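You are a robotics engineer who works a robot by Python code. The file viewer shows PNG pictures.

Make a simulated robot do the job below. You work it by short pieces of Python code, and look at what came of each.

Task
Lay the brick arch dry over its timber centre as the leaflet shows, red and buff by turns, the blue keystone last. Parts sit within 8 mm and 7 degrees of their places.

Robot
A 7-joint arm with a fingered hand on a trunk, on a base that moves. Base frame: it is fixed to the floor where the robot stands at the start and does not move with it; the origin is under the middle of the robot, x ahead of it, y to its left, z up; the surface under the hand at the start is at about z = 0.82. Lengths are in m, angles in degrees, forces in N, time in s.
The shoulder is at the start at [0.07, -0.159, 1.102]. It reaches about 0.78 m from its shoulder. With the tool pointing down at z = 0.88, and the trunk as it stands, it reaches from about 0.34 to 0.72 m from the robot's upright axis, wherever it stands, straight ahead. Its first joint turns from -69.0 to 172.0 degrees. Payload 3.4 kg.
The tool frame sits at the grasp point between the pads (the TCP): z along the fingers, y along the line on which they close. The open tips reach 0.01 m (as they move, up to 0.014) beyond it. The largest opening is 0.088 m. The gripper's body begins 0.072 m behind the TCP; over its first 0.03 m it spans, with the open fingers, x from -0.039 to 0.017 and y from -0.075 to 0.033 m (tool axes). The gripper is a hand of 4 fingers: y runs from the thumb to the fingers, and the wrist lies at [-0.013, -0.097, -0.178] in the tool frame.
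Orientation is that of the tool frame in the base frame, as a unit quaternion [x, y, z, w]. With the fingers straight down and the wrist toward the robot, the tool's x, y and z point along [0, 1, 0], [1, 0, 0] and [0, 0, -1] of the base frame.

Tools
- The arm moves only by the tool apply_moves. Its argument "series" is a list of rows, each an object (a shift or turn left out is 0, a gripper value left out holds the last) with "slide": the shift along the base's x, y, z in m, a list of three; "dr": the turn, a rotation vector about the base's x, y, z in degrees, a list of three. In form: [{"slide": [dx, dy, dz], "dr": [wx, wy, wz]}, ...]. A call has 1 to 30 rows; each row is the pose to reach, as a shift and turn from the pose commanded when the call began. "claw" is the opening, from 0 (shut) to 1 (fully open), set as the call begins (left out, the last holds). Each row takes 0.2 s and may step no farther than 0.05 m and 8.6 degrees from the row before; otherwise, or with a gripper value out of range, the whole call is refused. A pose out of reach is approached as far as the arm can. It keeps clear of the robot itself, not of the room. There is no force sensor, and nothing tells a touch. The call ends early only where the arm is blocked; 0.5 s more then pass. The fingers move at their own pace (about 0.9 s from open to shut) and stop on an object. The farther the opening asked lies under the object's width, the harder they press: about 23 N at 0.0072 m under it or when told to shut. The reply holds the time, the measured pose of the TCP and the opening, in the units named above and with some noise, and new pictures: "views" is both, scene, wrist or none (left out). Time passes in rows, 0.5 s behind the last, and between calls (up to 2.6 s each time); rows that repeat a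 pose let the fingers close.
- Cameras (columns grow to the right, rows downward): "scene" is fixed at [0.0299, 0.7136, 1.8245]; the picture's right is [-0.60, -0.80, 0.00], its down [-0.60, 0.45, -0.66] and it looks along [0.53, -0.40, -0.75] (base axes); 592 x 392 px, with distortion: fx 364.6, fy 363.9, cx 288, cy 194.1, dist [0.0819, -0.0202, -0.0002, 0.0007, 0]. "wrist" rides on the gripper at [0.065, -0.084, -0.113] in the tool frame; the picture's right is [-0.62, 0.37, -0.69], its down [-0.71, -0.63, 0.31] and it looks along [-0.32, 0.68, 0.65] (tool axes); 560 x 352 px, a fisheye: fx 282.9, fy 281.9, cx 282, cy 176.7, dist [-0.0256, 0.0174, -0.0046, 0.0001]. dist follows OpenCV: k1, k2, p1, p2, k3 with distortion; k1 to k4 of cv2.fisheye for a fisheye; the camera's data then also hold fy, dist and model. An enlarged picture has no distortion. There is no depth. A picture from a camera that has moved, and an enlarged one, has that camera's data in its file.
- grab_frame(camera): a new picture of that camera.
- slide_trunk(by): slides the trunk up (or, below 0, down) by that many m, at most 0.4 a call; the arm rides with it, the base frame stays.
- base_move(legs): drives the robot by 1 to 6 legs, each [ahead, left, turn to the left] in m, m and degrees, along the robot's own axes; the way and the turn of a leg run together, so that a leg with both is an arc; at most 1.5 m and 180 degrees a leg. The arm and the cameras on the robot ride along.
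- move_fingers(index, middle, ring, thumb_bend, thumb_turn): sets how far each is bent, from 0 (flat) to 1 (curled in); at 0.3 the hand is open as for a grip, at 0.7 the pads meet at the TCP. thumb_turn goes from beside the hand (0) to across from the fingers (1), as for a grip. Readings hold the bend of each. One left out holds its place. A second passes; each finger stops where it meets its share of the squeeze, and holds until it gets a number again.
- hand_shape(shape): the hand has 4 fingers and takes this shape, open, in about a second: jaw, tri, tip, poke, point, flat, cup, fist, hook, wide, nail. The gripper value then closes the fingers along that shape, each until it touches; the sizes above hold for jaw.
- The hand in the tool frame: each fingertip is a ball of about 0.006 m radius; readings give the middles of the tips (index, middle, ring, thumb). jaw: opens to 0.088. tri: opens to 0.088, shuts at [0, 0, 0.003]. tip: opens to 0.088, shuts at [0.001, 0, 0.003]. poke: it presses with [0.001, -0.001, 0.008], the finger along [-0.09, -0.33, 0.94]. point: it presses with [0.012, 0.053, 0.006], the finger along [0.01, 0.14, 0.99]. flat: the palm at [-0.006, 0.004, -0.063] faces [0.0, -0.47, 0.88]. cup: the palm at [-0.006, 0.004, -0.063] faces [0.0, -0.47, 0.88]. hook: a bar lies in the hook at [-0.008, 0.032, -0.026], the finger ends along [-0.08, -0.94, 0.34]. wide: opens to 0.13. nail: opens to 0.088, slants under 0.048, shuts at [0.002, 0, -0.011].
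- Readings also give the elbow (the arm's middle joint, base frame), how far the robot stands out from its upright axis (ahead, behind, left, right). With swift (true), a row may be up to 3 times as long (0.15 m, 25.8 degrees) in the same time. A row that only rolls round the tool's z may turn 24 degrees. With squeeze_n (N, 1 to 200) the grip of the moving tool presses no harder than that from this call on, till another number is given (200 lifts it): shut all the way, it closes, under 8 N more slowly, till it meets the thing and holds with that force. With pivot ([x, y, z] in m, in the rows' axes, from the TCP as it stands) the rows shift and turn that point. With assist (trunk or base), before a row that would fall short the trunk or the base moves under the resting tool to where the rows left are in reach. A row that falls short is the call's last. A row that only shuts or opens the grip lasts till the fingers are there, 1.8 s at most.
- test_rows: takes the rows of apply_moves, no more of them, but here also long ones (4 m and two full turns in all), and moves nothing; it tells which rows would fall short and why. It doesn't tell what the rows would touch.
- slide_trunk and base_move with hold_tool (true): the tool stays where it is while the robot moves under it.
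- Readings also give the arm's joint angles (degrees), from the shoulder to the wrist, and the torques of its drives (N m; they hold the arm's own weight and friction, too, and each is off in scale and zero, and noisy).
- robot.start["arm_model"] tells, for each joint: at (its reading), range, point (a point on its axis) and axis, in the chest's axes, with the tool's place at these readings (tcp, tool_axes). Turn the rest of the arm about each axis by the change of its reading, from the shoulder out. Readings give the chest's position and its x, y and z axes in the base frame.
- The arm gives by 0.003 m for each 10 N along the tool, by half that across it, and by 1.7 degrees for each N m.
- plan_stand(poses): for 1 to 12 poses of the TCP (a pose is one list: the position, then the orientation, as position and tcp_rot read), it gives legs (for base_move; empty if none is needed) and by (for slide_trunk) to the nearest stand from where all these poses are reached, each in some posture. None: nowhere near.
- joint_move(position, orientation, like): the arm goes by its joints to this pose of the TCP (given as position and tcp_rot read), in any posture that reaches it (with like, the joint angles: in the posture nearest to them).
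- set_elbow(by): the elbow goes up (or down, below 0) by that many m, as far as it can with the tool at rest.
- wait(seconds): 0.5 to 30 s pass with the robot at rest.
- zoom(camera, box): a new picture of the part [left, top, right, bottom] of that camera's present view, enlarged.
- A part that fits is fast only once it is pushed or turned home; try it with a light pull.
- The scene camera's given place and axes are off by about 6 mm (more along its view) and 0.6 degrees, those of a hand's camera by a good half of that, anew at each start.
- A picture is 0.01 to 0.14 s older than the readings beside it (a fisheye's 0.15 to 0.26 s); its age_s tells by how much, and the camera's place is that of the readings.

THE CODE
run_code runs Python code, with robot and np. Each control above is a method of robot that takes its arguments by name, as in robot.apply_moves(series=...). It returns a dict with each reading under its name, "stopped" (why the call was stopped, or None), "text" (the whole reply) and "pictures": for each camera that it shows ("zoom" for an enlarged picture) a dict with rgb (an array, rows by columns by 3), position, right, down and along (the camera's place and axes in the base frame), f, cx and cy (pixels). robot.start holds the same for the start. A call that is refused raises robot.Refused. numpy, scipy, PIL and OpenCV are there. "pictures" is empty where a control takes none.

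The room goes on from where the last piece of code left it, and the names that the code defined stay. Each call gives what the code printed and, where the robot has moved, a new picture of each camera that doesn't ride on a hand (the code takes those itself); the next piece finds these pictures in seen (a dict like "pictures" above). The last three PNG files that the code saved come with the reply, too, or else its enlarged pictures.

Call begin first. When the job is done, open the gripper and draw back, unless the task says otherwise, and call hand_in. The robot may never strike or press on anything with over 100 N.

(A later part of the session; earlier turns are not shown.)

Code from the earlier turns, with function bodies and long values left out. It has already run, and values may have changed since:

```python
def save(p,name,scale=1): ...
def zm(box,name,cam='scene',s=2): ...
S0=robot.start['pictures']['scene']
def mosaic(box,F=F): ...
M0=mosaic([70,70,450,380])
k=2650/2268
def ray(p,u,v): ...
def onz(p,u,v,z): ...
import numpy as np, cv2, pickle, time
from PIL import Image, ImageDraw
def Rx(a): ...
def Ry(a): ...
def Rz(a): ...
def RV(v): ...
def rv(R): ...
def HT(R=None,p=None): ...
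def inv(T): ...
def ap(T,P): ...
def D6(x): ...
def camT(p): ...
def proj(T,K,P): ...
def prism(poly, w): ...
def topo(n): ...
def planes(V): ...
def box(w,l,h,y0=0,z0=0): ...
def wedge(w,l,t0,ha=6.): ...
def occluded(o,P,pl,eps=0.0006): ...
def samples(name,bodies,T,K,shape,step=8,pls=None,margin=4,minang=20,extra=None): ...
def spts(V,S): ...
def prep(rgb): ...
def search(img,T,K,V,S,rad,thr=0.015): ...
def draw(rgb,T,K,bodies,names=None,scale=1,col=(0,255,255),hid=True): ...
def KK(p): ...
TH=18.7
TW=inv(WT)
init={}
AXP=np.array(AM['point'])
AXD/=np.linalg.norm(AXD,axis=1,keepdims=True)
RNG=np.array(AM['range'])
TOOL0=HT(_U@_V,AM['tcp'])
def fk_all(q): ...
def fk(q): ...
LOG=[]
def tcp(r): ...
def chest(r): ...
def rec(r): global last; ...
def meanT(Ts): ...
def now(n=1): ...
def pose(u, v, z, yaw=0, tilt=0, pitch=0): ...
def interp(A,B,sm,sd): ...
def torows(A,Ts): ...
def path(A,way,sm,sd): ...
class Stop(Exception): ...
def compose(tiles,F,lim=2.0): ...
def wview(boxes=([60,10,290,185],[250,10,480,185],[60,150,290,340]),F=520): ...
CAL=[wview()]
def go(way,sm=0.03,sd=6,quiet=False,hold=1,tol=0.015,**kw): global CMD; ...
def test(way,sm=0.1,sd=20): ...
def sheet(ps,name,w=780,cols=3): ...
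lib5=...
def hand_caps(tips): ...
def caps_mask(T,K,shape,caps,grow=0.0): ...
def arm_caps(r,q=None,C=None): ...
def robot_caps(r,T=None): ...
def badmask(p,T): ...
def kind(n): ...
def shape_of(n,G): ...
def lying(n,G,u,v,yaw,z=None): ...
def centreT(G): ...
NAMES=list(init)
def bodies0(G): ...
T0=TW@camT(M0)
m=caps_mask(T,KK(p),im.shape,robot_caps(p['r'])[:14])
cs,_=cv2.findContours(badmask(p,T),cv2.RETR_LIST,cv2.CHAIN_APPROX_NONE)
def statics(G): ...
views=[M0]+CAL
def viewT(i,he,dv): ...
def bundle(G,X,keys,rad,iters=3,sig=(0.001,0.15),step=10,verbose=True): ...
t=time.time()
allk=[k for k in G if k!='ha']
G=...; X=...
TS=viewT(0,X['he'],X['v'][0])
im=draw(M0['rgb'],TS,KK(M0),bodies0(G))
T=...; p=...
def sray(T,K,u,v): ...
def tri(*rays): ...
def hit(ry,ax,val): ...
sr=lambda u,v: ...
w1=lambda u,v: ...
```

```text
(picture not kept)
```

```python
HE=meanT([inv(chest(views[i]['r'])@fk(views[i]['r']['joint angles']))@viewT(i,X['he'],X['v'][i]) for i in range(1,len(views))])
HEr=meanT([inv(tcp(views[i]['r']))@viewT(i,X['he'],X['v'][i]) for i in range(1,len(views))])
print(HE,HEr)
pickle.dump(dict(G=G,X=X,TS=TS,HE=HE,HEr=HEr),open('cal.pkl','wb'))
pa=zm([330,60,592,392],'a.png',s=2)
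pb=robot.zoom(camera='wrist',box=[0,0,560,352])['pictures']['zoom']
im=pa['rgb'].copy(); im=cv2.resize(im,None,fx=2,fy=2,interpolation=cv2.INTER_CUBIC)
def wire(im,T,K,lo,hi,C,s=1,col=(0,255,0)):
    V=ap(C,[[x,y,z] for x in (lo[0],hi[0]) for y in (lo[1],hi[1]) for z in (lo[2],hi[2])])
    for a in range(8):
        for b in (1,2,4):
            if not a&b:
                P=V[a]+(V[a|b]-V[a])*np.linspace(0,1,60)[:,None]; u,z=proj(T,K,P)
                for x in u[z>0.05]*s:
                    if abs(x).max()<1e4: cv2.circle(im,(int(x[0]),int(x[1])),1,col,-1)
Cb=TW.copy()
imb=cv2.resize(pb['rgb'],None,fx=2,fy=2,interpolation=cv2.INTER_CUBIC)
for I,T,K in ((im,TS,KK(pa)),(imb,chest(last)@fk(last['joint angles'])@HE,KK(pb))):
    wire(I,T,K,[-0.225,-0.226,0],[0.225,0.226,0.2],Cb,2)
    wire(I,T,K,[-0.05,-0.1,-0.12],[0.15,0.1,0.08],chest(last),2,(255,255,0))
    wire(I,T,K,[-0.15,-0.06,0.2],[-0.03,0.06,1.2],Cb,2,(0,255,255))
Image.fromarray(im).save('a.png');Image.fromarray(imb).save('b.png')
print(last['text'])
```

```text
[[-0.6185 -0.7148 -0.3263  0.0629]
 [ 0.3681 -0.6305  0.6833 -0.0864]
 [-0.6942  0.3026  0.6531 -0.1141]
 [ 0.      0.      0.      1.    ]] [[-0.6181 -0.7152 -0.3262  0.0637]
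 [ 0.3676 -0.6298  0.6843 -0.0869]
 [-0.6949  0.303   0.6522 -0.1149]
 [ 0.      0.      0.      1.    ]]
time: 17.2
position: [0.4721, 0.1076, 1.0823]
tcp_rot: [0.382, 0.898, 0.086, -0.199]
finger_gap: 0.0877
shape: jaw
bend: [0.3, 0.3, 0.3, 0.3, 0.97]
fingertips: [[0.0049, 0.0492, 0.0016], [-0.0091, 0.0505, 0.0034], [-0.0225, 0.0504, 0.0002], [-0.0004, -0.0497, 0.0014]]
joint angles: [101.0, 28.8, 100.4, 93.1, 105.9, 61.4, -149.4]
joint torques: [10.85, 0.04, 5.71, -1.17, 0.23, -0.56, -0.15]
elbow: [0.3244, -0.268, 1.1586]
joints allow a turn about the tool's z of: [120.0, -20.0]
trunk travel left (down, up): [-0.725, 0.115]
robot x, y, heading: [-0.0006, 0.0006, 0.1]
stands out: [0.541, 0.225, 0.226, 0.337]
chest position: [0.001, -0.0017, 1.1026]
chest axes: [[1.0, 0.0, -0.0008], [0.0, 1.0, 0.0008], [0.0008, -0.0008, 1.0]]
at 17 s; pictures: a.png, b.png
```

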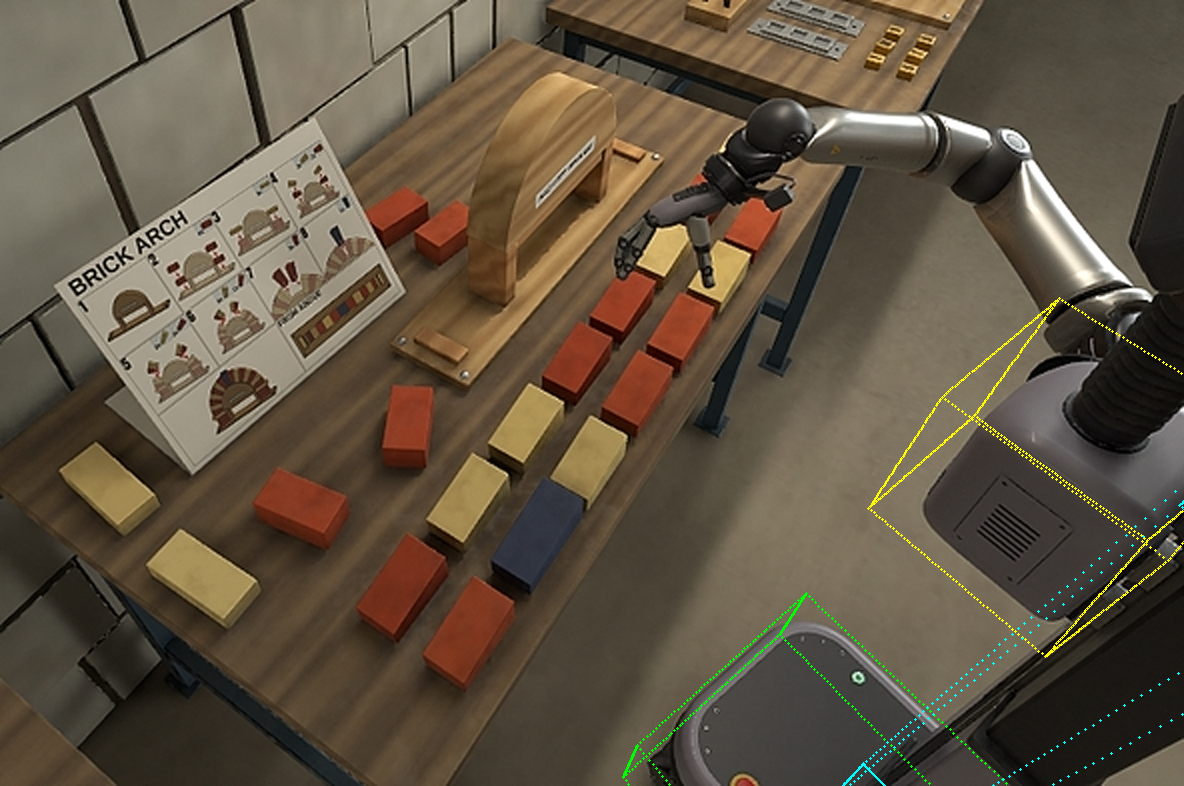

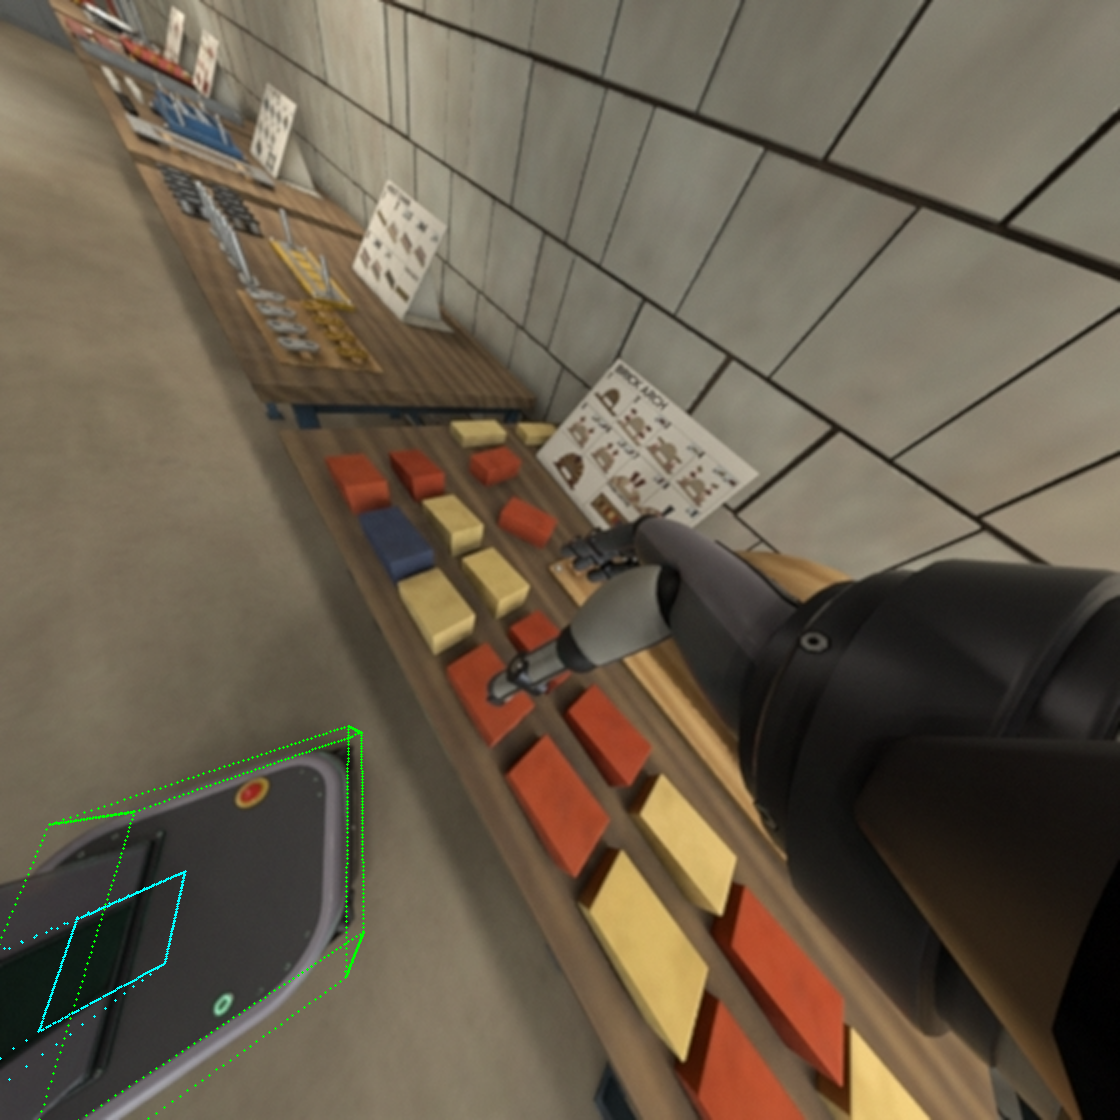

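```python
def est(r=None):
    r=r or last
    a=chest(r)@fk(r['joint angles'])@FKC; return meanT([a,a,tcp(r)])
FKC=HE@inv(HEr)
def hand_caps(tips):
    tips=np.array(tips); C=[]; A=np.array
    for i in range(3):
        t=tips[i]; kn=A([[0.008,0.027,-0.060],[-0.009,0.028,-0.062],[-0.028,0.027,-0.060]][i])
        mid=A([(t[0]+kn[0])/2,0.024+0.55*t[1],-0.026])
        C+=[(t,t,0.0062),(t+[0,0.001,-0.006],mid,0.007),(mid,kn,0.009)]
    t=tips[3]; mid=A([0.001,0.55*t[1]-0.020,-0.036]); b=A([0.001,-0.031,-0.075])
    C+=[(t,t,0.0062),(t+[0,-0.001,-0.006],mid,0.007),(mid*0.75+b*0.25,b,0.014)]
    C+=[(A([x,0.016,-0.072]),A([x,-0.034,-0.105]),0.014) for x in (0.004,-0.025)]
    C+=[(A([-0.0125,-0.058,-0.126]),A([-0.0125,-0.075,-0.149]),0.038)]
    C+=[(A([-0.0126,-0.097,-0.178]),A([-0.0126,-0.097,-0.178]),0.046)]
    C+=[(A([0.067,-0.092,-0.121]),A([0.067,-0.092,-0.121]),0.019),(A([0.067,-0.092,-0.121]),A([0.035,-0.075,-0.15]),0.014)]
    return C
def outline(im,T,K,caps,s=1,col=(0,255,0)):
    K2=np.array([K[0]*s,(K[1]+.5)*s-.5,(K[2]+.5)*s-.5])
    m=caps_mask(T,K2,im.shape,caps); cs,_=cv2.findContours(m,cv2.RETR_LIST,cv2.CHAIN_APPROX_NONE); cv2.drawContours(im,cs,-1,col,1); return im
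def sbox(P,pad=6):
    Q=(np.asarray(P)-TS[:3,3])@TS[:3,:3]
    u=cv2.projectPoints(Q.reshape(-1,1,3),np.zeros(3),np.zeros(3),np.array([[364.6,0,288],[0,363.9,194.1],[0,0,1]]),S0['dist'])[0][:,0]
    a=np.maximum(u.min(0)-pad,0); b=np.minimum(u.max(0)+pad,[592,392]); return [int(a[0]),int(a[1]),int(b[0]),int(b[1])]
def sview(P,pad=6):
    p=robot.zoom(camera='scene',box=sbox(P,pad))['pictures']['zoom']; p['kind']='scene'; p['r']=LOG[-1]; return p
def up(rgb,s=2,g=1.0): return np.clip(cv2.resize(rgb,None,fx=s,fy=s,interpolation=cv2.INTER_CUBIC)*g,0,255).astype(np.uint8)
def handpic():
    caps=robot_caps(last,est()); p=sview([c[0] for c in caps[:-2]],18)
    return outline(up(p['rgb'],2,1.5),TS,KK(p),caps,2)
a=handpic()
go(pose(0.45,0.12,1.12,25,45)); b=handpic()
go([pose(0.45,0.05,1.12,0,0),pose(0.45,0.0,1.12,-45,0)]); c=handpic()
sheet([a,b,c],'a.png',1000,2)
```

```text
at [0.4517 0.1221 1.1219] err mm [1.7 2.1 1.9] deg [ 0.1 -0.  -0. ] q [101.2, 10.1, 101.9, 89.7, 106.6, 48.3, -127.1] gap 0.0877
at [0.4494 0.0008 1.1203] err mm [-0.6  0.8  0.3] deg [ 0.1 -0.2  0.3] q [136.5, -4.2, 79.9, 82.7, 102.2, 95.9, -73.9] gap 0.0877
at 24 s; pictures: scene, a.png
```

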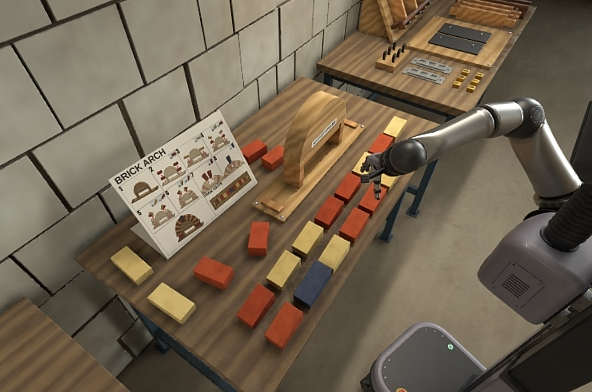

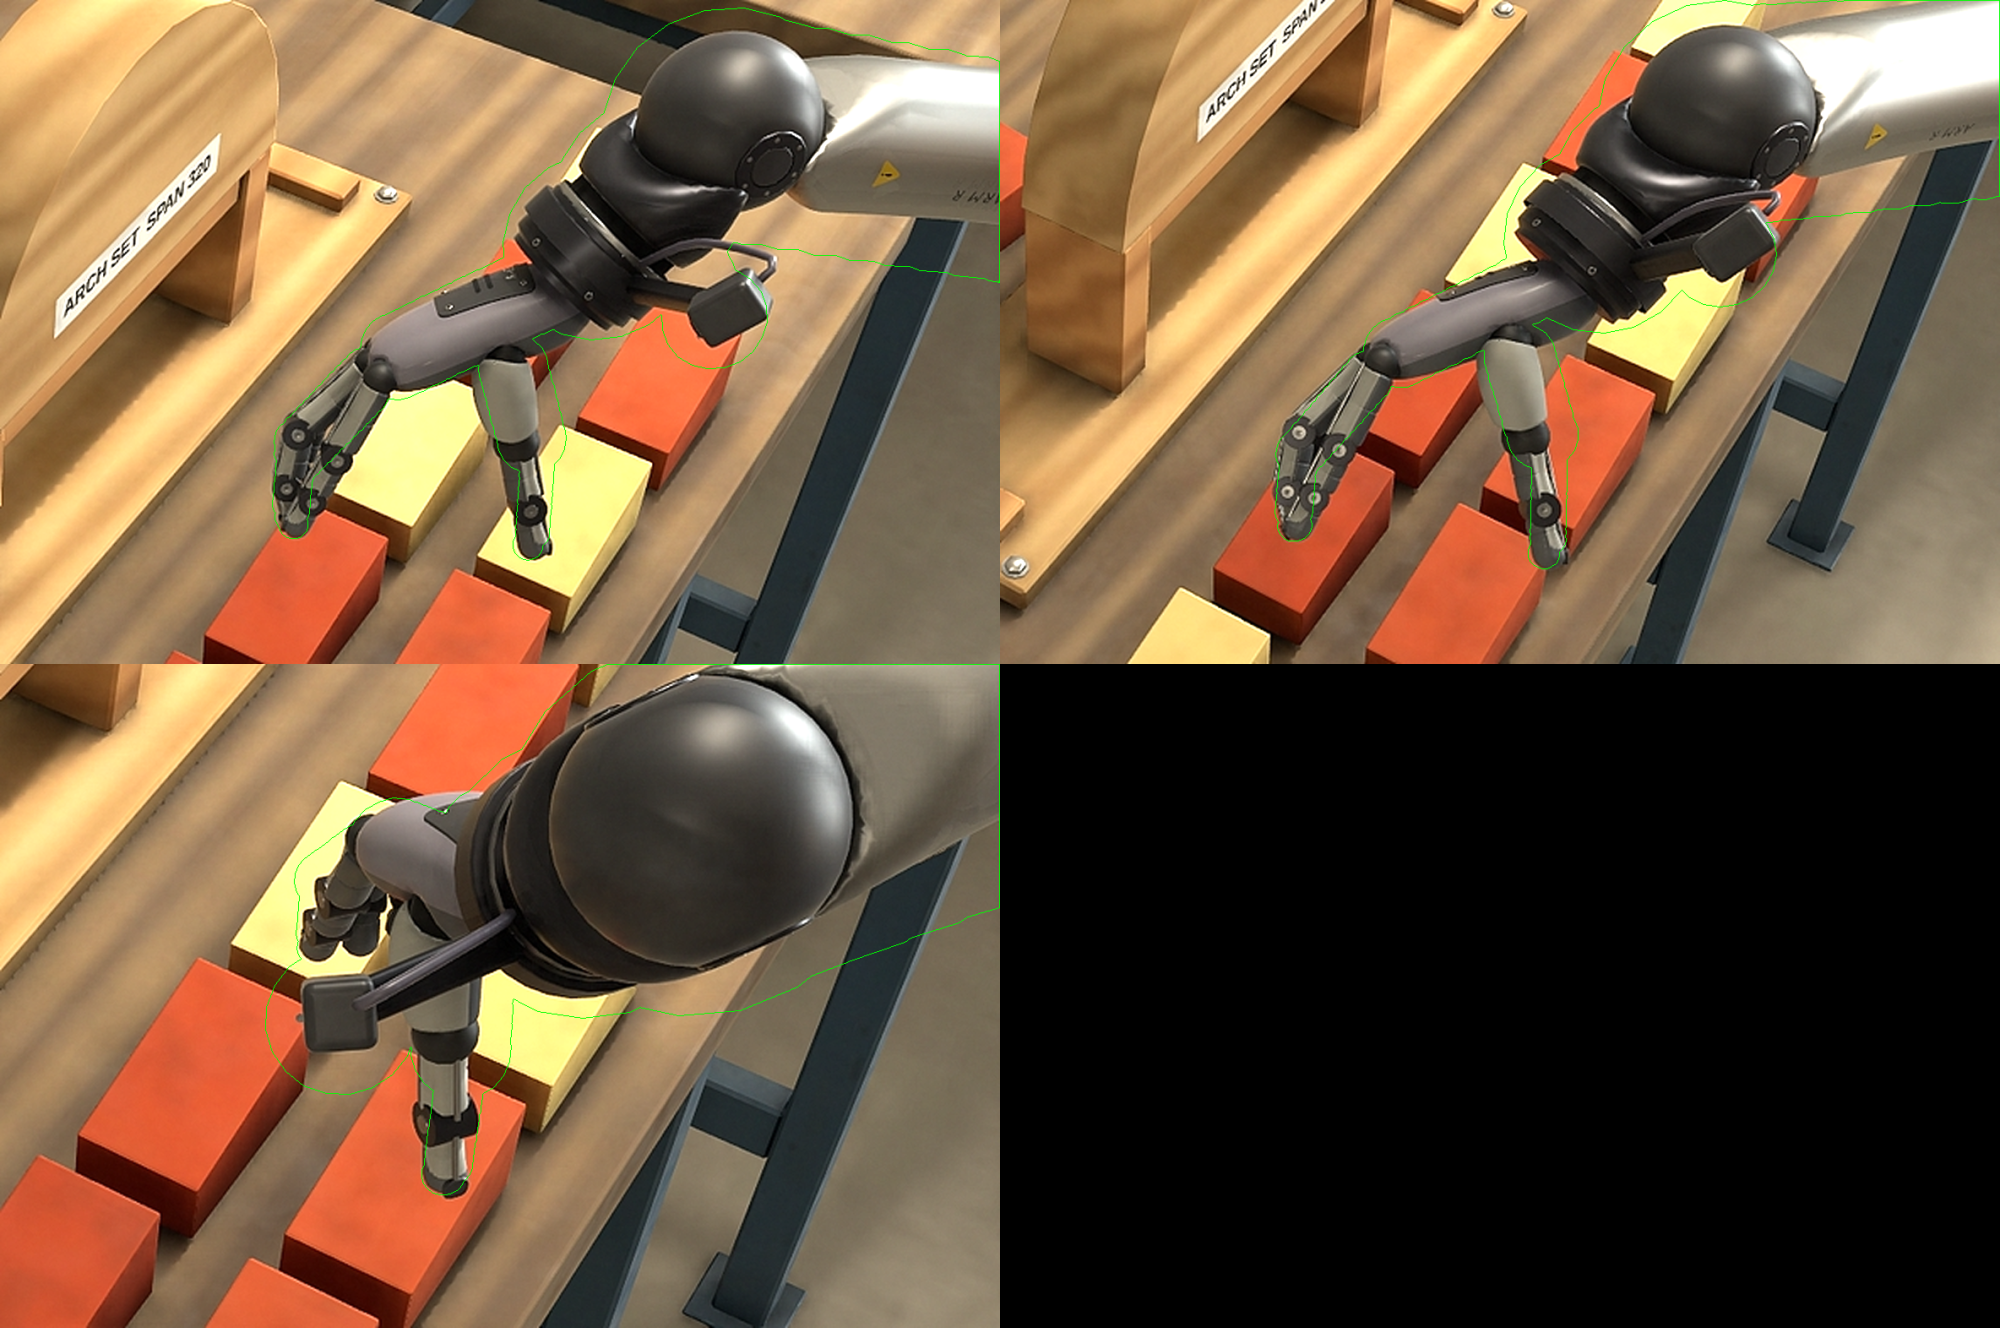

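```python
lib6=r'''
def hand_caps(tips):
    tips=np.array(tips); C=[]; A=np.array
    for i in range(3):
        t=tips[i]; kn=A([[0.008,0.028,-0.060],[-0.009,0.029,-0.062],[-0.028,0.028,-0.060]][i])
        mid=A([(t[0]+kn[0])/2,0.024+0.55*t[1],-0.026])
        C+=[(t,t,0.0062),(t+[0,0.001,-0.006],mid,0.007),(mid,kn,0.008)]
    t=tips[3]; b=A([0.001,-0.026,-0.078]); mid=0.55*t+0.45*b+[0,-0.002+0.25*(-0.05-t[1]),0]
    C+=[(t,t,0.0062),(t+[0,-0.001,-0.006],mid,0.007),(mid*0.7+b*0.3,b,0.012)]
    C+=[(A([x,0.016,-0.072]),A([x,-0.034,-0.105]),0.013) for x in (0.004,-0.025)]
    C+=[(A([-0.0125,-0.058,-0.126]),A([-0.0125,-0.075,-0.149]),0.037)]
    C+=[(A([-0.0126,-0.097,-0.178]),A([-0.0126,-0.097,-0.178]),0.040)]
    C+=[(A([0.067,-0.092,-0.122]),A([0.067,-0.092,-0.122]),0.018),(A([0.067,-0.092,-0.122]),A([0.035,-0.075,-0.15]),0.014)]
    return C
CAPN=['itip','idist','iprox','mtip','mdist','mprox','rtip','rdist','rprox','ttip','tdist','tprox','palm','palm','flange','wrist','cam','cam','upper','fore']
def arm_caps(r,q=None,C=None):
    if q is None: q=r['joint angles']; C=chest(r)
    Ts=fk_all(q); sh=ap(C@Ts[0],AXP[1]); el=ap(C@Ts[2],AXP[3]); wr=ap(C@Ts[4],AXP[5])
    return [(sh,el,0.052),(el,wr,0.040)]
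def tips_for(gap):
    h=gap/2+0.006; z=0.0015+0.004*np.clip((0.088-gap)/0.04,-2,1)
    return np.array([[0.005,h,z],[-0.009,h,z+0.0015],[-0.0228,h,z-0.001],[0,-h,z]])
def spheres(caps,names=CAPN):
    P=[];R=[];N=[]
    for (a,b,r),nm in zip(caps,names):
        n=int(np.linalg.norm(a-b)/(0.6*r))+1
        for s in (np.linspace(0,1,n+1) if np.linalg.norm(a-b)>1e-6 else [0]): P.append(a+(b-a)*s);R.append(r);N.append(nm)
    return np.array(P),np.array(R),np.array(N)
class Solid:
    def __init__(s,V):
        n=len(V)//2; ex=V[n]-V[0]; s.w=np.linalg.norm(ex)/2; ex=ex/(2*s.w); ey=V[1]-V[0]; ey/=np.linalg.norm(ey)
        s.R=np.c_[ex,ey,np.cross(ex,ey)]; s.c=V.mean(0); s.p=((V[:n]-s.c)@s.R)[:,1:]; s.e=np.roll(s.p,-1,0)-s.p; s.l2=(s.e**2).sum(1); s.rad=np.linalg.norm(V-s.c,axis=1).max(); s.V=V
    def dist(s,P):
        Q=(P-s.c)@s.R; d=Q[:,None,1:]-s.p; t=np.clip((d*s.e).sum(2)/s.l2,0,1)
        d2=np.sqrt(((d-t[...,None]*s.e)**2).sum(2).min(1)); ins=((s.e[:,0]*d[...,1]-s.e[:,1]*d[...,0])>=0).all(1)
        d2=np.where(ins,-d2,d2); dx=abs(Q[:,0])-s.w
        return np.hypot(np.maximum(d2,0),np.maximum(dx,0))+np.minimum(np.maximum(d2,dx),0)
def room():
    B=statics(G)
    B['table']=ap(HT(Rz(-0.35),[0.788,-0.122,G['zt']-0.06]),box(0.742,1.30,0.12))
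    B['wall']=ap(HT(None,[1.27,0,1]),box(0.2,4,2))
    B['leaflet']=ap(HT(Rz(-95),[0.994,0.154,G['zt']]),prism([[-0.1,0],[0.1,0],[0.058,0.27],[0.05,0.27]],0.425))
    B['legL']=ap(HT(None,[0.482,0.47,0.38]),box(0.09,0.09,0.76)); B['legR']=ap(HT(None,[0.479,-0.71,0.38]),box(0.09,0.09,0.76))
    return B
def world(skip=()):
    B=room(); B.update({n:ap(T,shape_of(n,G)) for n,T in POSE.items() if n not in skip}); return B
def solids(skip=()): return {k:Solid(v) for k,v in world(skip).items()}
def surf(V,m=6):
    faces,E=topo(len(V)//2); s=np.linspace(0,1,m)[:,None]
    return np.vstack([V[a]*(1-s)+V[b]*s for a,b in E])
def mind(P,R,N,SO,far=0.2):
    best=(far,'','')
    for k,s in SO.items():
        if (np.linalg.norm(P-s.c,axis=1)-R).min()-s.rad>best[0]: continue
        d=s.dist(P)-R; i=d.argmin()
        if d[i]<best[0]: best=(round(float(d[i]),4),str(N[i]),k)
    return best
def clear(T,gap,SO,q=None,C=None,held=None,parts=None):
    P,R,N=spheres(hand_caps(tips_for(gap))); P=ap(T,P)
    if q is not None:
        a,b,c=spheres(arm_caps(None,q,C),CAPN[-2:]); P=np.vstack([P,a]);R=np.r_[R,b];N=np.r_[N,c]
    if held is not None:
        a=ap(T,surf(held)); P=np.vstack([P,a]);R=np.r_[R,np.zeros(len(a))];N=np.r_[N,['held']*len(a)]
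    if parts is not None:
        m=np.array([parts(n) for n in N]); P,R,N=P[m],R[m],N[m]
    return mind(P,R,N,SO)
def jac(q):
    Ts=fk_all(q); T=Ts[-1]@TOOL0
    A=np.array([Ts[i][:3,:3]@AXD[i] for i in range(7)]); Pp=np.array([Ts[i][:3,:3]@AXP[i]+Ts[i][:3,3] for i in range(7)])
    return T,np.vstack([np.cross(A,T[:3,3]-Pp).T,A.T*0.2])
QP=np.array([115,20,85,85,0,0,0.]); WQ=np.array([1,1,1,0,0,0,0.])
def ik(Tc,q,it=25,pull=0.3):
    q=np.array(q,float)
    for i in range(it):
        T,J=jac(q); e=np.r_[Tc[:3,3]-T[:3,3],cv2.Rodrigues(Tc[:3,:3]@T[:3,:3].T)[0][:,0]*0.2]
        Ji=J.T@np.linalg.inv(J@J.T+1e-4*np.eye(6)); dq=np.degrees(Ji@e)
        if i<it-3:
            g=-WQ*(q-QP)*pull+np.maximum(RNG[:,0]+20-q,0)*.6-np.maximum(q-RNG[:,1]+20,0)*.6
            n=np.linalg.svd(J)[2][-1]; dq+=n*np.clip(n@g,-6,6)
        dq*=min(1,25/max(abs(dq).max(),1e-9)); q=np.clip(q+dq,RNG[:,0],RNG[:,1])
        if abs(dq).max()<0.05: break
    T,_=jac(q); e=np.r_[Tc[:3,3]-T[:3,3],cv2.Rodrigues(Tc[:3,:3]@T[:3,:3].T)[0][:,0]*0.2]
    return q,np.linalg.norm(e)
def margin(q): return float(np.minimum(q-RNG[:,0],RNG[:,1]-q).min())
def stance(u,v,h,z=1.19): return HT(Rz(h),[u,v,z])
def body_clear(C,SO):
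    Bs=HT(C[:3,:3],[C[0,3],C[1,3],0])
    col=ap(Bs,[[x,y,0.79] for x in np.linspace(-0.22,-0.06,4) for y in np.linspace(-0.15,0.15,5)])
    base=ap(Bs,[[x,y,0.1] for x in np.linspace(-0.225,0.225,12) for y in np.linspace(-0.226,0.226,12)])
    ch=ap(C,[[x,y,-0.13] for x in np.linspace(-0.05,0.14,5) for y in np.linspace(-0.22,0.11,6)])
    P=np.vstack([col,base,ch]); return mind(P,np.zeros(len(P)),['col']*len(col)+['base']*len(base)+['chest']*len(ch),SO)
def base_now():
    x,y,h=last['robot x, y, heading']; p=ap(TW,[x,y,0]); return np.array([p[0],p[1],h-TH])
def seeds(Tc):
    out=[]
    for q5,q6 in((90,70),(-90,-70)):
        best=None
        for q7 in (-120,0,120):
            q=np.array([110,20,85,70,q5,q6,q7.__float__()]); T=fk(q); e=np.linalg.norm(rv(T[:3,:3]@Tc[:3,:3].T))
            if best is None or e<best[0]: best=(e,q)
        out.append(best[1])
    return out
def iks(C,T,flip=False):
    Tc=inv(C)@T; s=seeds(Tc); return ik(Tc,s[1 if flip else 0])
'''
open('lib6.py','w').write(lib6); exec(lib6)
POSE={n:lying(n,G,G[n+'u'],G[n+'v'],G[n+'y']) for n in NAMES}
im=draw(M0['rgb'],TS,KK(M0),{k:v for k,v in room().items() if k in('leaflet','table','legR','legL')},hid=False)
Image.fromarray(cv2.resize(im,None,fx=.6,fy=.6,interpolation=cv2.INTER_AREA)).save('a.png')
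t=time.time()
for r in [p['r'] for p in CAL]+[last]:
    q,e=iks(chest(r),tcp(r)); print(q.round(0),r['joint angles'],round(e,4))
print(time.time()-t)
SO=solids(); t=time.time(); print(clear(est(),0.088,SO,last['joint angles'],chest(last)),body_clear(chest(last),SO),time.time()-t)
```

```text
[134.  -2.  97.  90.  97.  97. -87.] [133.7, -1.8, 97.7, 90.0, 96.8, 97.5, -87.3] 0.0
[ 120.    2.   90.   93.   85.   79. -104.] [120.8, 1.7, 90.3, 92.9, 85.1, 79.2, -103.9] 0.0
[ 115.   30.   84.  101.   79.   75. -115.] [115.8, 29.6, 82.4, 100.9, 79.8, 74.3, -114.3] 0.0
[ 112.   49.   81.   78.   89.   66. -158.] [111.0, 48.6, 81.8, 77.8, 88.8, 66.0, -157.8] 0.0
[ 117.   45.   85.   71.   75.   85. -130.] [121.4, 43.9, 76.9, 70.6, 79.4, 82.1, -129.3] 0.0
[ 120.   24.   84.   72.   73.   98. -134.] [124.9, 23.6, 77.0, 72.4, 78.8, 94.5, -133.3] 0.0
[ 113.   29.   85.   93.  119.   52. -154.] [101.0, 28.8, 100.4, 93.1, 105.9, 61.4, -149.4] 0.0
[130.  -3.  87.  83.  94. 102. -73.] [136.5, -4.2, 79.9, 82.7, 102.2, 95.9, -73.9] 0.0
0.22924518585205078
(0.2, '', '') (0.2, '', '') 0.005528688430786133
at 24 s; pictures: a.png
```

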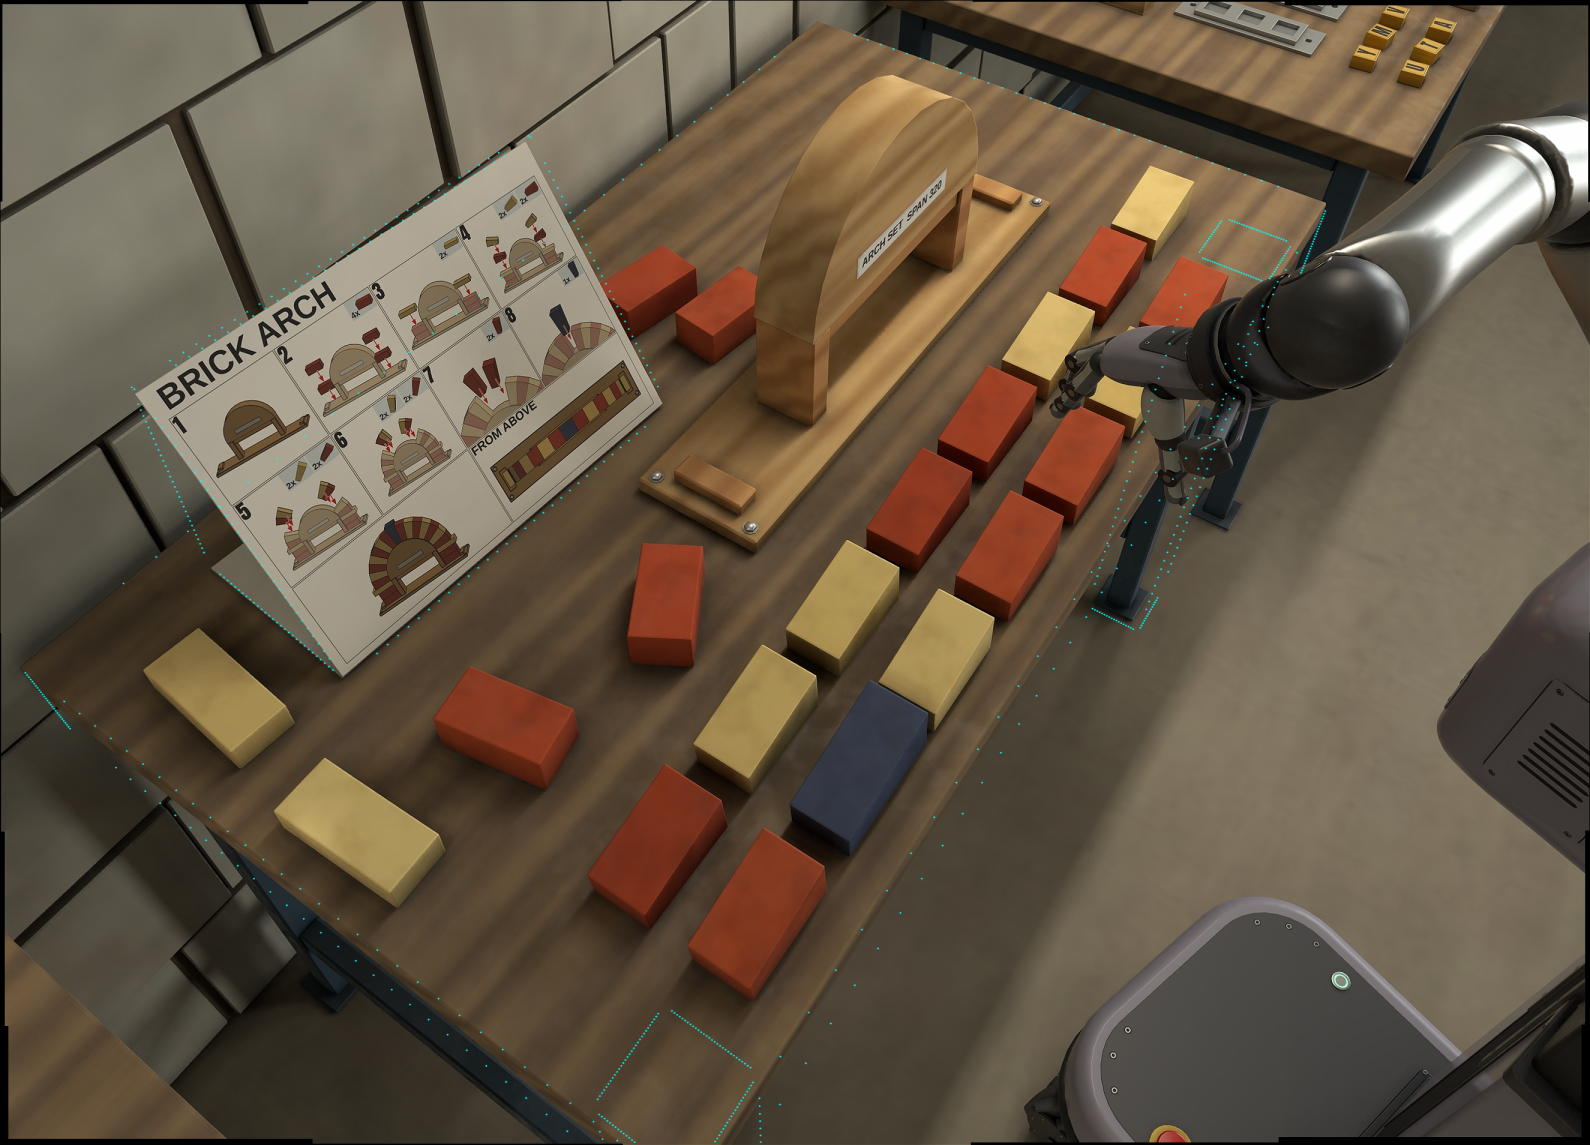

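```python
import itertools
def grip(n,a=0,tilt=0,pitch=0,flip=0,h=None,centre=0.005):
    # grip across the width; a along the brick's own long axis; h height over the table
    T=POSE[n]; ax=T[:3,1]; yaw=np.degrees(np.arctan2(-ax[0],ax[1]))+flip
    p=T[:3,3]+ax*a
    if h is not None: p[2]=G['zt']+h
    Tg=pose(*p,yaw,tilt,pitch); Tg[:3,3]+=Tg[:3,0]*centre
    return Tg
nofing=lambda n: n in('palm','flange','wrist','cam','upper','fore')
for n in('P3','P4'):
    SO=solids([n]); res=[]
    for a,tilt,pitch in itertools.product((0,0.012),(-45,-35,-25,-15,0,15),(0,8,15,22)):
        Tg=grip(n,a,tilt,pitch,0,0.024)
        c=clear(Tg,0.075,SO,parts=nofing); c2=clear(Tg,0.075,SO)
        res.append((c[0],a,tilt,pitch,c,c2))
    print(n)
    for pitch in (0,8,15,22):
        for r in sorted([r for r in res if r[3]==pitch],reverse=True)[:4]: print('  ',r)
```

```text
P3
   (0.0126, 0.012, -45, 0, (0.0126, 'flange', 'centre'), (0.0078, 'mprox', 'P4'))
   (0.0046, 0, -45, 0, (0.0046, 'flange', 'centre'), (0.0046, 'flange', 'centre'))
   (-0.0023, 0.012, -35, 0, (-0.0023, 'wrist', 'centre'), (-0.0023, 'wrist', 'centre'))
   (-0.0134, 0, -35, 0, (-0.0134, 'wrist', 'centre'), (-0.0134, 'wrist', 'centre'))
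   (0.0329, 0.012, -45, 8, (0.0329, 'flange', 'centre'), (0.0042, 'mprox', 'P4'))
   (0.0262, 0, -45, 8, (0.0262, 'flange', 'centre'), (0.0035, 'mprox', 'P4'))
   (0.0179, 0.012, -35, 8, (0.0179, 'wrist', 'centre'), (0.004, 'mprox', 'P4'))
   (0.0096, 0, -35, 8, (0.0096, 'wrist', 'centre'), (0.0034, 'mprox', 'P4'))
   (0.03, 0.012, -35, 15, (0.03, 'palm', 'P4'), (0.0006, 'itip', 'table'))
   (0.0295, 0, -35, 15, (0.0295, 'palm', 'P4'), (0.0006, 'itip', 'table'))
   (0.0252, 0.012, -25, 15, (0.0252, 'wrist', 'centre'), (0.0009, 'itip', 'table'))
   (0.0244, 0, -45, 15, (0.0244, 'palm', 'P4'), (0.0009, 'itip', 'table'))
   (0.0335, 0.012, 0, 22, (0.0335, 'palm', 'P4'), (-0.0025, 'mtip', 'table'))
   (0.0333, 0, 0, 22, (0.0333, 'palm', 'P4'), (-0.0025, 'mtip', 'table'))
   (0.0307, 0.012, -15, 22, (0.0307, 'palm', 'P4'), (-0.003, 'itip', 'table'))
   (0.0304, 0, -15, 22, (0.0304, 'palm', 'P4'), (-0.003, 'itip', 'table'))
P4
   (0.0494, 0, 15, 0, (0.0494, 'wrist', 'centre'), (0.0115, 'rtip', 'table'))
   (0.0459, 0.012, 15, 0, (0.0459, 'cam', 'leaflet'), (0.0115, 'rtip', 'table'))
   (0.0258, 0, 0, 0, (0.0258, 'cam', 'leaflet'), (0.0127, 'tdist', 'P3'))
   (0.0204, 0.012, 0, 0, (0.0204, 'cam', 'leaflet'), (0.0134, 'tdist', 'P3'))
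   (0.053, 0, 15, 8, (0.053, 'cam', 'leaflet'), (0.0056, 'rtip', 'table'))
   (0.0426, 0.012, 15, 8, (0.0426, 'cam', 'leaflet'), (0.0056, 'rtip', 'table'))
   (0.0185, 0, 0, 8, (0.0185, 'cam', 'leaflet'), (0.0075, 'mtip', 'table'))
   (0.0115, 0.012, 0, 8, (0.0115, 'cam', 'leaflet'), (0.0075, 'mtip', 'table'))
   (0.0512, 0, 15, 15, (0.0512, 'cam', 'leaflet'), (0.0006, 'rtip', 'table'))
   (0.0399, 0.012, 15, 15, (0.0399, 'cam', 'leaflet'), (0.0006, 'rtip', 'table'))
   (0.0122, 0, 0, 15, (0.0122, 'cam', 'leaflet'), (0.0024, 'mtip', 'table'))
   (0.0028, 0.012, 0, 15, (0.0028, 'cam', 'leaflet'), (0.0024, 'mtip', 'table'))
   (0.0503, 0, 15, 22, (0.0503, 'cam', 'leaflet'), (-0.0042, 'rtip', 'table'))
   (0.0385, 0.012, 15, 22, (0.0385, 'cam', 'leaflet'), (-0.0042, 'rtip', 'table'))
   (0.0087, 0, 0, 22, (0.0087, 'cam', 'leaflet'), (-0.0025, 'mtip', 'table'))
   (-0.0032, 0.012, 0, 22, (-0.0032, 'cam', 'leaflet'), (-0.0032, 'cam', 'leaflet'))
at 24 s; pictures: none, as the robot has not moved
```

```python
def arm_opts(C,Tg,SO,gap=0.075):
    q,e=iks(C,Tg)
    if e>0.001: return None
    return clear(Tg,gap,SO,q,C,parts=nofing),q
t=time.time()
SOall=solids()
ST=[]
for u,v,h in itertools.product((0.30,0.34,0.38,0.41),(-0.3,-0.15,0,0.08,0.15,0.2),(-40,-20,0,20,40)):
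    C=stance(u,v,h,1.205); b=body_clear(C,SOall)
    if b[0]>0.025: ST.append((u,v,h,C,b))
print(len(ST))
for n,gs in (('P3',[(0.012,-35,10),(0.012,-40,8),(0.005,-25,15),(0.012,-45,5)]),('P4',[(0,0,0),(0,10,0),(0,10,8),(0,-5,-8)])):
    SO=solids([n]); res=[]
    for g in gs:
        Tg=grip(n,*g,0,0.026); w=ap(Tg,[-0.0126,-0.097,-0.178])
        for u,v,h,C,b in ST:
            if np.linalg.norm(ap(C,AXP[1])-w)>0.575: continue
            o=arm_opts(C,Tg,SO)
            if o: res.append((o[0][0],g,(u,v,h),o[0][1:],o[1].round(0).tolist(),round(margin(o[1])),b))
    print(n,len(res),time.time()-t)
    for r in sorted(res,reverse=True)[:12]: print('  ',r)
```

```text
69
P3 180 1.869903326034546
   (0.0211, (0.012, -45, 5), (0.3, 0.2, -20), ('fore', 'centre'), [70.0, 2.0, 75.0, 29.0, 33.0, 55.0, -145.0], 25, (0.0337, 'base', 'legL'))
   (0.0175, (0.012, -45, 5), (0.3, 0.2, 40), ('fore', 'centre'), [81.0, 96.0, 52.0, 84.0, 30.0, 59.0, -116.0], 51, (0.0307, 'base', 'legL'))
   (0.0171, (0.012, -40, 8), (0.3, 0.2, -20), ('fore', 'centre'), [71.0, -0.0, 77.0, 22.0, 41.0, 53.0, -151.0], 20, (0.0337, 'base', 'legL'))
   (0.0137, (0.012, -45, 5), (0.3, 0.15, -20), ('fore', 'centre'), [71.0, -1.0, 74.0, 33.0, 32.0, 61.0, -141.0], 22, (0.0805, 'base', 'legL'))
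   (0.0122, (0.012, -35, 10), (0.3, 0.2, -20), ('fore', 'centre'), [71.0, -3.0, 78.0, 14.0, 50.0, 50.0, -159.0], 12, (0.0337, 'base', 'legL'))
   (0.0122, (0.012, -40, 8), (0.3, 0.2, 40), ('fore', 'centre'), [83.0, 97.0, 54.0, 82.0, 37.0, 56.0, -121.0], 50, (0.0307, 'base', 'legL'))
   (0.0111, (0.012, -40, 8), (0.3, 0.15, -20), ('fore', 'centre'), [71.0, -2.0, 75.0, 29.0, 40.0, 60.0, -145.0], 21, (0.0805, 'base', 'legL'))
   (0.0075, (0.012, -45, 5), (0.3, 0.15, 40), ('fore', 'centre'), [83.0, 92.0, 53.0, 89.0, 31.0, 66.0, -113.0], 49, (0.0601, 'base', 'legL'))
   (0.0059, (0.012, -35, 10), (0.3, 0.2, 40), ('fore', 'centre'), [84.0, 99.0, 55.0, 81.0, 43.0, 52.0, -126.0], 46, (0.0307, 'base', 'legL'))
   (0.0042, (0.012, -35, 10), (0.3, 0.15, -20), ('fore', 'centre'), [72.0, -2.0, 76.0, 27.0, 47.0, 58.0, -149.0], 21, (0.0805, 'base', 'legL'))
   (0.0036, (0.012, -40, 8), (0.3, 0.15, 40), ('fore', 'centre'), [84.0, 94.0, 55.0, 88.0, 36.0, 63.0, -117.0], 52, (0.0601, 'base', 'legL'))
   (0.0032, (0.012, -45, 5), (0.34, 0.15, 40), ('fore', 'centre'), [81.0, 98.0, 54.0, 99.0, 26.0, 70.0, -110.0], 45, (0.0265, 'base', 'legL'))
P4 169 3.174896001815796
   (-0.0034, (0, 10, 8), (0.38, -0.3, 20), ('fore', 'centre'), [83.0, 23.0, 67.0, 68.0, 60.0, 51.0, -83.0], 46, (0.04, 'col', 'table'))
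   (-0.0121, (0, 10, 8), (0.38, -0.15, 20), ('fore', 'centre'), [88.0, 48.0, 60.0, 87.0, 56.0, 44.0, -86.0], 57, (0.0409, 'col', 'table'))
   (-0.0143, (0, 10, 0), (0.38, -0.3, 20), ('fore', 'centre'), [83.0, 23.0, 65.0, 73.0, 47.0, 55.0, -71.0], 46, (0.04, 'col', 'table'))
   (-0.0192, (0, 10, 8), (0.34, -0.15, 40), ('fore', 'centre'), [89.0, 75.0, 58.0, 87.0, 57.0, 40.0, -91.0], 57, (0.0254, 'col', 'table'))
   (-0.0194, (0, 0, 0), (0.38, -0.15, 20), ('fore', 'centre'), [87.0, 44.0, 60.0, 88.0, 44.0, 57.0, -79.0], 56, (0.0409, 'col', 'table'))
   (-0.0223, (0, 10, 8), (0.41, -0.15, 0), ('fore', 'centre'), [84.0, 22.0, 65.0, 78.0, 58.0, 46.0, -91.0], 45, (0.0659, 'col', 'table'))
   (-0.0226, (0, 0, 0), (0.38, -0.3, 20), ('fore', 'centre'), [81.0, 17.0, 67.0, 65.0, 51.0, 63.0, -81.0], 40, (0.04, 'col', 'table'))
   (-0.0236, (0, 10, 0), (0.38, -0.15, 20), ('fore', 'centre'), [87.0, 49.0, 59.0, 92.0, 39.0, 47.0, -72.0], 52, (0.0409, 'col', 'table'))
   (-0.0269, (0, -5, -8), (0.3, 0.2, 40), ('fore', 'centre'), [81.0, 92.0, 50.0, 59.0, 68.0, 9.0, -127.0], 45, (0.0307, 'base', 'legL'))
   (-0.0272, (0, 0, 0), (0.34, -0.15, 40), ('fore', 'centre'), [89.0, 70.0, 57.0, 91.0, 43.0, 52.0, -81.0], 53, (0.0254, 'col', 'table'))
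   (-0.0282, (0, 10, 0), (0.34, -0.15, 40), ('fore', 'centre'), [89.0, 75.0, 56.0, 93.0, 39.0, 43.0, -75.0], 51, (0.0254, 'col', 'table'))
   (-0.0288, (0, 10, 8), (0.41, -0.3, 0), ('fore', 'centre'), [78.0, -5.0, 71.0, 52.0, 61.0, 53.0, -93.0], 18, (0.065, 'col', 'table'))
at 24 s; pictures: none, as the robot has not moved
```

```python
def manifold(Tc,q,step=6,n=30):
    out=[q]
    for sg in(1,-1):
        qq=q.copy(); pn=None
        for i in range(n):
            T,J=jac(qq); nv=np.linalg.svd(J)[2][-1]
            if pn is None: nv=nv*sg*np.sign(nv[0])
            elif nv@pn<0: nv=-nv
            pn=nv; qq,e=ik(Tc,qq+nv*step,it=3)
            if e>0.001 or margin(qq)<4: break
            out.append(qq) if sg>0 else out.insert(0,qq)
    return out
def elbow(C,q): return ap(C@fk_all(q)[2],AXP[3])
t=time.time()
for n,gs in (('P3',[(0.012,-35,10),(0.012,-40,8),(0.005,-20,15),(0.012,-45,5)]),('P4',[(0,0,0),(0,10,0),(0,10,8)])):
    SO={k:v for k,v in solids([n]).items() if k in('centre','leaflet','postL','table','wall')}; res=[]
    for g in gs:
        Tg=grip(n,*g,0,0.026); w=ap(Tg,[-0.0126,-0.097,-0.178])
        for u,v,h,C,b in ST:
            if np.linalg.norm(ap(C,AXP[1])-w)>0.56 or u<0.33: continue
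            q,e=iks(C,Tg)
            if e>0.001: continue
            best=max([(mind(*spheres(arm_caps(None,x,C),CAPN[-2:]),SO),x.round(0).tolist(),round(elbow(C,x)[2]-elbow(C,q)[2],3)) for x in manifold(inv(C)@Tg,q,10,14)])
            res.append((best[0],g,(u,v,h),best[1:],b))
    print(n,len(res),time.time()-t)
    for g in gs:
        for r in sorted([r for r in res if r[1]==g],reverse=True)[:4]: print('  ',r)
```

```text
P3 119 6.0743560791015625
   ((0.024, 'fore', 'centre'), (0.012, -35, 10), (0.41, 0.15, 0), ([112.0, 8.0, -3.0, 98.0, 62.0, 35.0, -75.0], np.float64(0.103)), (0.049, 'base', 'legL'))
   ((0.024, 'fore', 'centre'), (0.012, -35, 10), (0.41, 0.08, 0), ([112.0, -9.0, -4.0, 99.0, 76.0, 32.0, -73.0], np.float64(0.107)), (0.0673, 'col', 'table'))
   ((0.024, 'fore', 'centre'), (0.012, -35, 10), (0.38, 0.15, 0), ([109.0, 0.0, -9.0, 90.0, 73.0, 27.0, -81.0], np.float64(0.095)), (0.049, 'base', 'legL'))
   ((0.024, 'fore', 'centre'), (0.012, -35, 10), (0.38, 0.08, 20), ([115.0, 20.0, -10.0, 104.0, 63.0, 37.0, -69.0], np.float64(0.106)), (0.0423, 'col', 'table'))
   ((0.0273, 'fore', 'centre'), (0.012, -40, 8), (0.41, 0.15, 0), ([110.0, 5.0, -3.0, 98.0, 61.0, 40.0, -74.0], np.float64(0.1)), (0.049, 'base', 'legL'))
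   ((0.0273, 'fore', 'centre'), (0.012, -40, 8), (0.41, 0.08, 0), ([111.0, -6.0, 1.0, 98.0, 73.0, 43.0, -75.0], np.float64(0.105)), (0.0673, 'col', 'table'))
   ((0.0273, 'fore', 'centre'), (0.012, -40, 8), (0.38, 0.15, 0), ([108.0, 3.0, -3.0, 90.0, 68.0, 37.0, -81.0], np.float64(0.094)), (0.049, 'base', 'legL'))
   ((0.0273, 'fore', 'centre'), (0.012, -40, 8), (0.38, 0.08, 20), ([113.0, 21.0, -6.0, 104.0, 62.0, 46.0, -71.0], np.float64(0.099)), (0.0423, 'col', 'table'))
   ((0.0145, 'fore', 'centre'), (0.005, -20, 15), (0.38, 0.08, 20), ([120.0, 22.0, -18.0, 103.0, 57.0, 16.0, -62.0], np.float64(0.118)), (0.0423, 'col', 'table'))
   ((0.0143, 'fore', 'centre'), (0.005, -20, 15), (0.38, 0, 20), ([116.0, 2.0, -18.0, 105.0, 71.0, 10.0, -56.0], np.float64(0.111)), (0.0418, 'col', 'table'))
   ((0.014, 'fore', 'centre'), (0.005, -20, 15), (0.41, 0.15, 0), ([114.0, 4.0, -15.0, 96.0, 55.0, 7.0, -60.0], np.float64(0.104)), (0.049, 'base', 'legL'))
   ((0.0138, 'fore', 'centre'), (0.005, -20, 15), (0.41, 0.08, 0), ([114.0, -11.0, -15.0, 99.0, 67.0, 6.0, -58.0], np.float64(0.104)), (0.0673, 'col', 'table'))
   ((0.0301, 'fore', 'centre'), (0.012, -45, 5), (0.41, 0.15, 0), ([108.0, 2.0, -3.0, 99.0, 59.0, 46.0, -71.0], np.float64(0.096)), (0.049, 'base', 'legL'))
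   ((0.0301, 'fore', 'centre'), (0.012, -45, 5), (0.41, 0.08, 0), ([108.0, -14.0, -3.0, 98.0, 74.0, 43.0, -71.0], np.float64(0.1)), (0.0673, 'col', 'table'))
   ((0.0301, 'fore', 'centre'), (0.012, -45, 5), (0.38, 0.15, 0), ([106.0, 1.0, -3.0, 91.0, 64.0, 43.0, -78.0], np.float64(0.091)), (0.049, 'base', 'legL'))
   ((0.0301, 'fore', 'centre'), (0.012, -45, 5), (0.38, 0.08, 20), ([110.0, 18.0, -6.0, 104.0, 61.0, 51.0, -69.0], np.float64(0.093)), (0.0423, 'col', 'table'))
P4 84 10.988774061203003
   ((0.0234, 'fore', 'centre'), (0, 0, 0), (0.38, 0, 20), ([115.0, 21.0, -10.0, 94.0, 12.0, 17.0, -5.0], np.float64(0.102)), (0.0418, 'col', 'table'))
   ((0.0173, 'fore', 'centre'), (0, 0, 0), (0.41, 0, 0), ([111.0, -5.0, -4.0, 88.0, 18.0, 13.0, -3.0], np.float64(0.102)), (0.0668, 'col', 'table'))
   ((0.0173, 'fore', 'centre'), (0, 0, 0), (0.34, -0.15, 40), ([113.0, 21.0, -17.0, 91.0, 33.0, 14.0, -8.0], np.float64(0.095)), (0.0254, 'col', 'table'))
   ((0.0168, 'fore', 'centre'), (0, 0, 0), (0.38, 0.08, 20), ([118.0, 39.0, -9.0, 90.0, 7.0, 15.0, -19.0], np.float64(0.093)), (0.0423, 'col', 'table'))
   ((0.0082, 'fore', 'centre'), (0, 10, 0), (0.34, -0.15, 40), ([117.0, 32.0, -13.0, 93.0, 10.0, 19.0, 8.0], np.float64(0.098)), (0.0254, 'col', 'table'))
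   ((0.0078, 'fore', 'centre'), (0, 10, 0), (0.38, -0.15, 20), ([112.0, 13.0, 4.0, 92.0, 31.0, 21.0, -13.0], np.float64(0.1)), (0.0409, 'col', 'table'))
   ((0.0067, 'fore', 'centre'), (0, 10, 0), (0.38, 0, 20), ([117.0, 34.0, -5.0, 94.0, -6.0, 18.0, 4.0], np.float64(0.097)), (0.0418, 'col', 'table'))
   ((0.0026, 'fore', 'centre'), (0, 10, 0), (0.41, 0, 0), ([111.0, 7.0, 3.0, 89.0, -3.0, 16.0, 10.0], np.float64(0.101)), (0.0668, 'col', 'table'))
   ((0.0222, 'fore', 'centre'), (0, 10, 8), (0.34, -0.15, 40), ([118.0, 37.0, -10.0, 87.0, 31.0, 7.0, -19.0], np.float64(0.094)), (0.0254, 'col', 'table'))
   ((0.022, 'fore', 'centre'), (0, 10, 8), (0.38, -0.15, 20), ([112.0, 12.0, 1.0, 87.0, 49.0, 8.0, -30.0], np.float64(0.099)), (0.0409, 'col', 'table'))
   ((0.0184, 'fore', 'centre'), (0, 10, 8), (0.38, 0, 20), ([117.0, 37.0, -1.0, 88.0, 23.0, 5.0, -30.0], np.float64(0.091)), (0.0418, 'col', 'table'))
   ((0.0141, 'fore', 'centre'), (0, 10, 8), (0.41, 0, 0), ([110.0, 11.0, 7.0, 83.0, 31.0, 2.0, -29.0], np.float64(0.095)), (0.0668, 'col', 'table'))
at 24 s; pictures: none, as the robot has not moved
```

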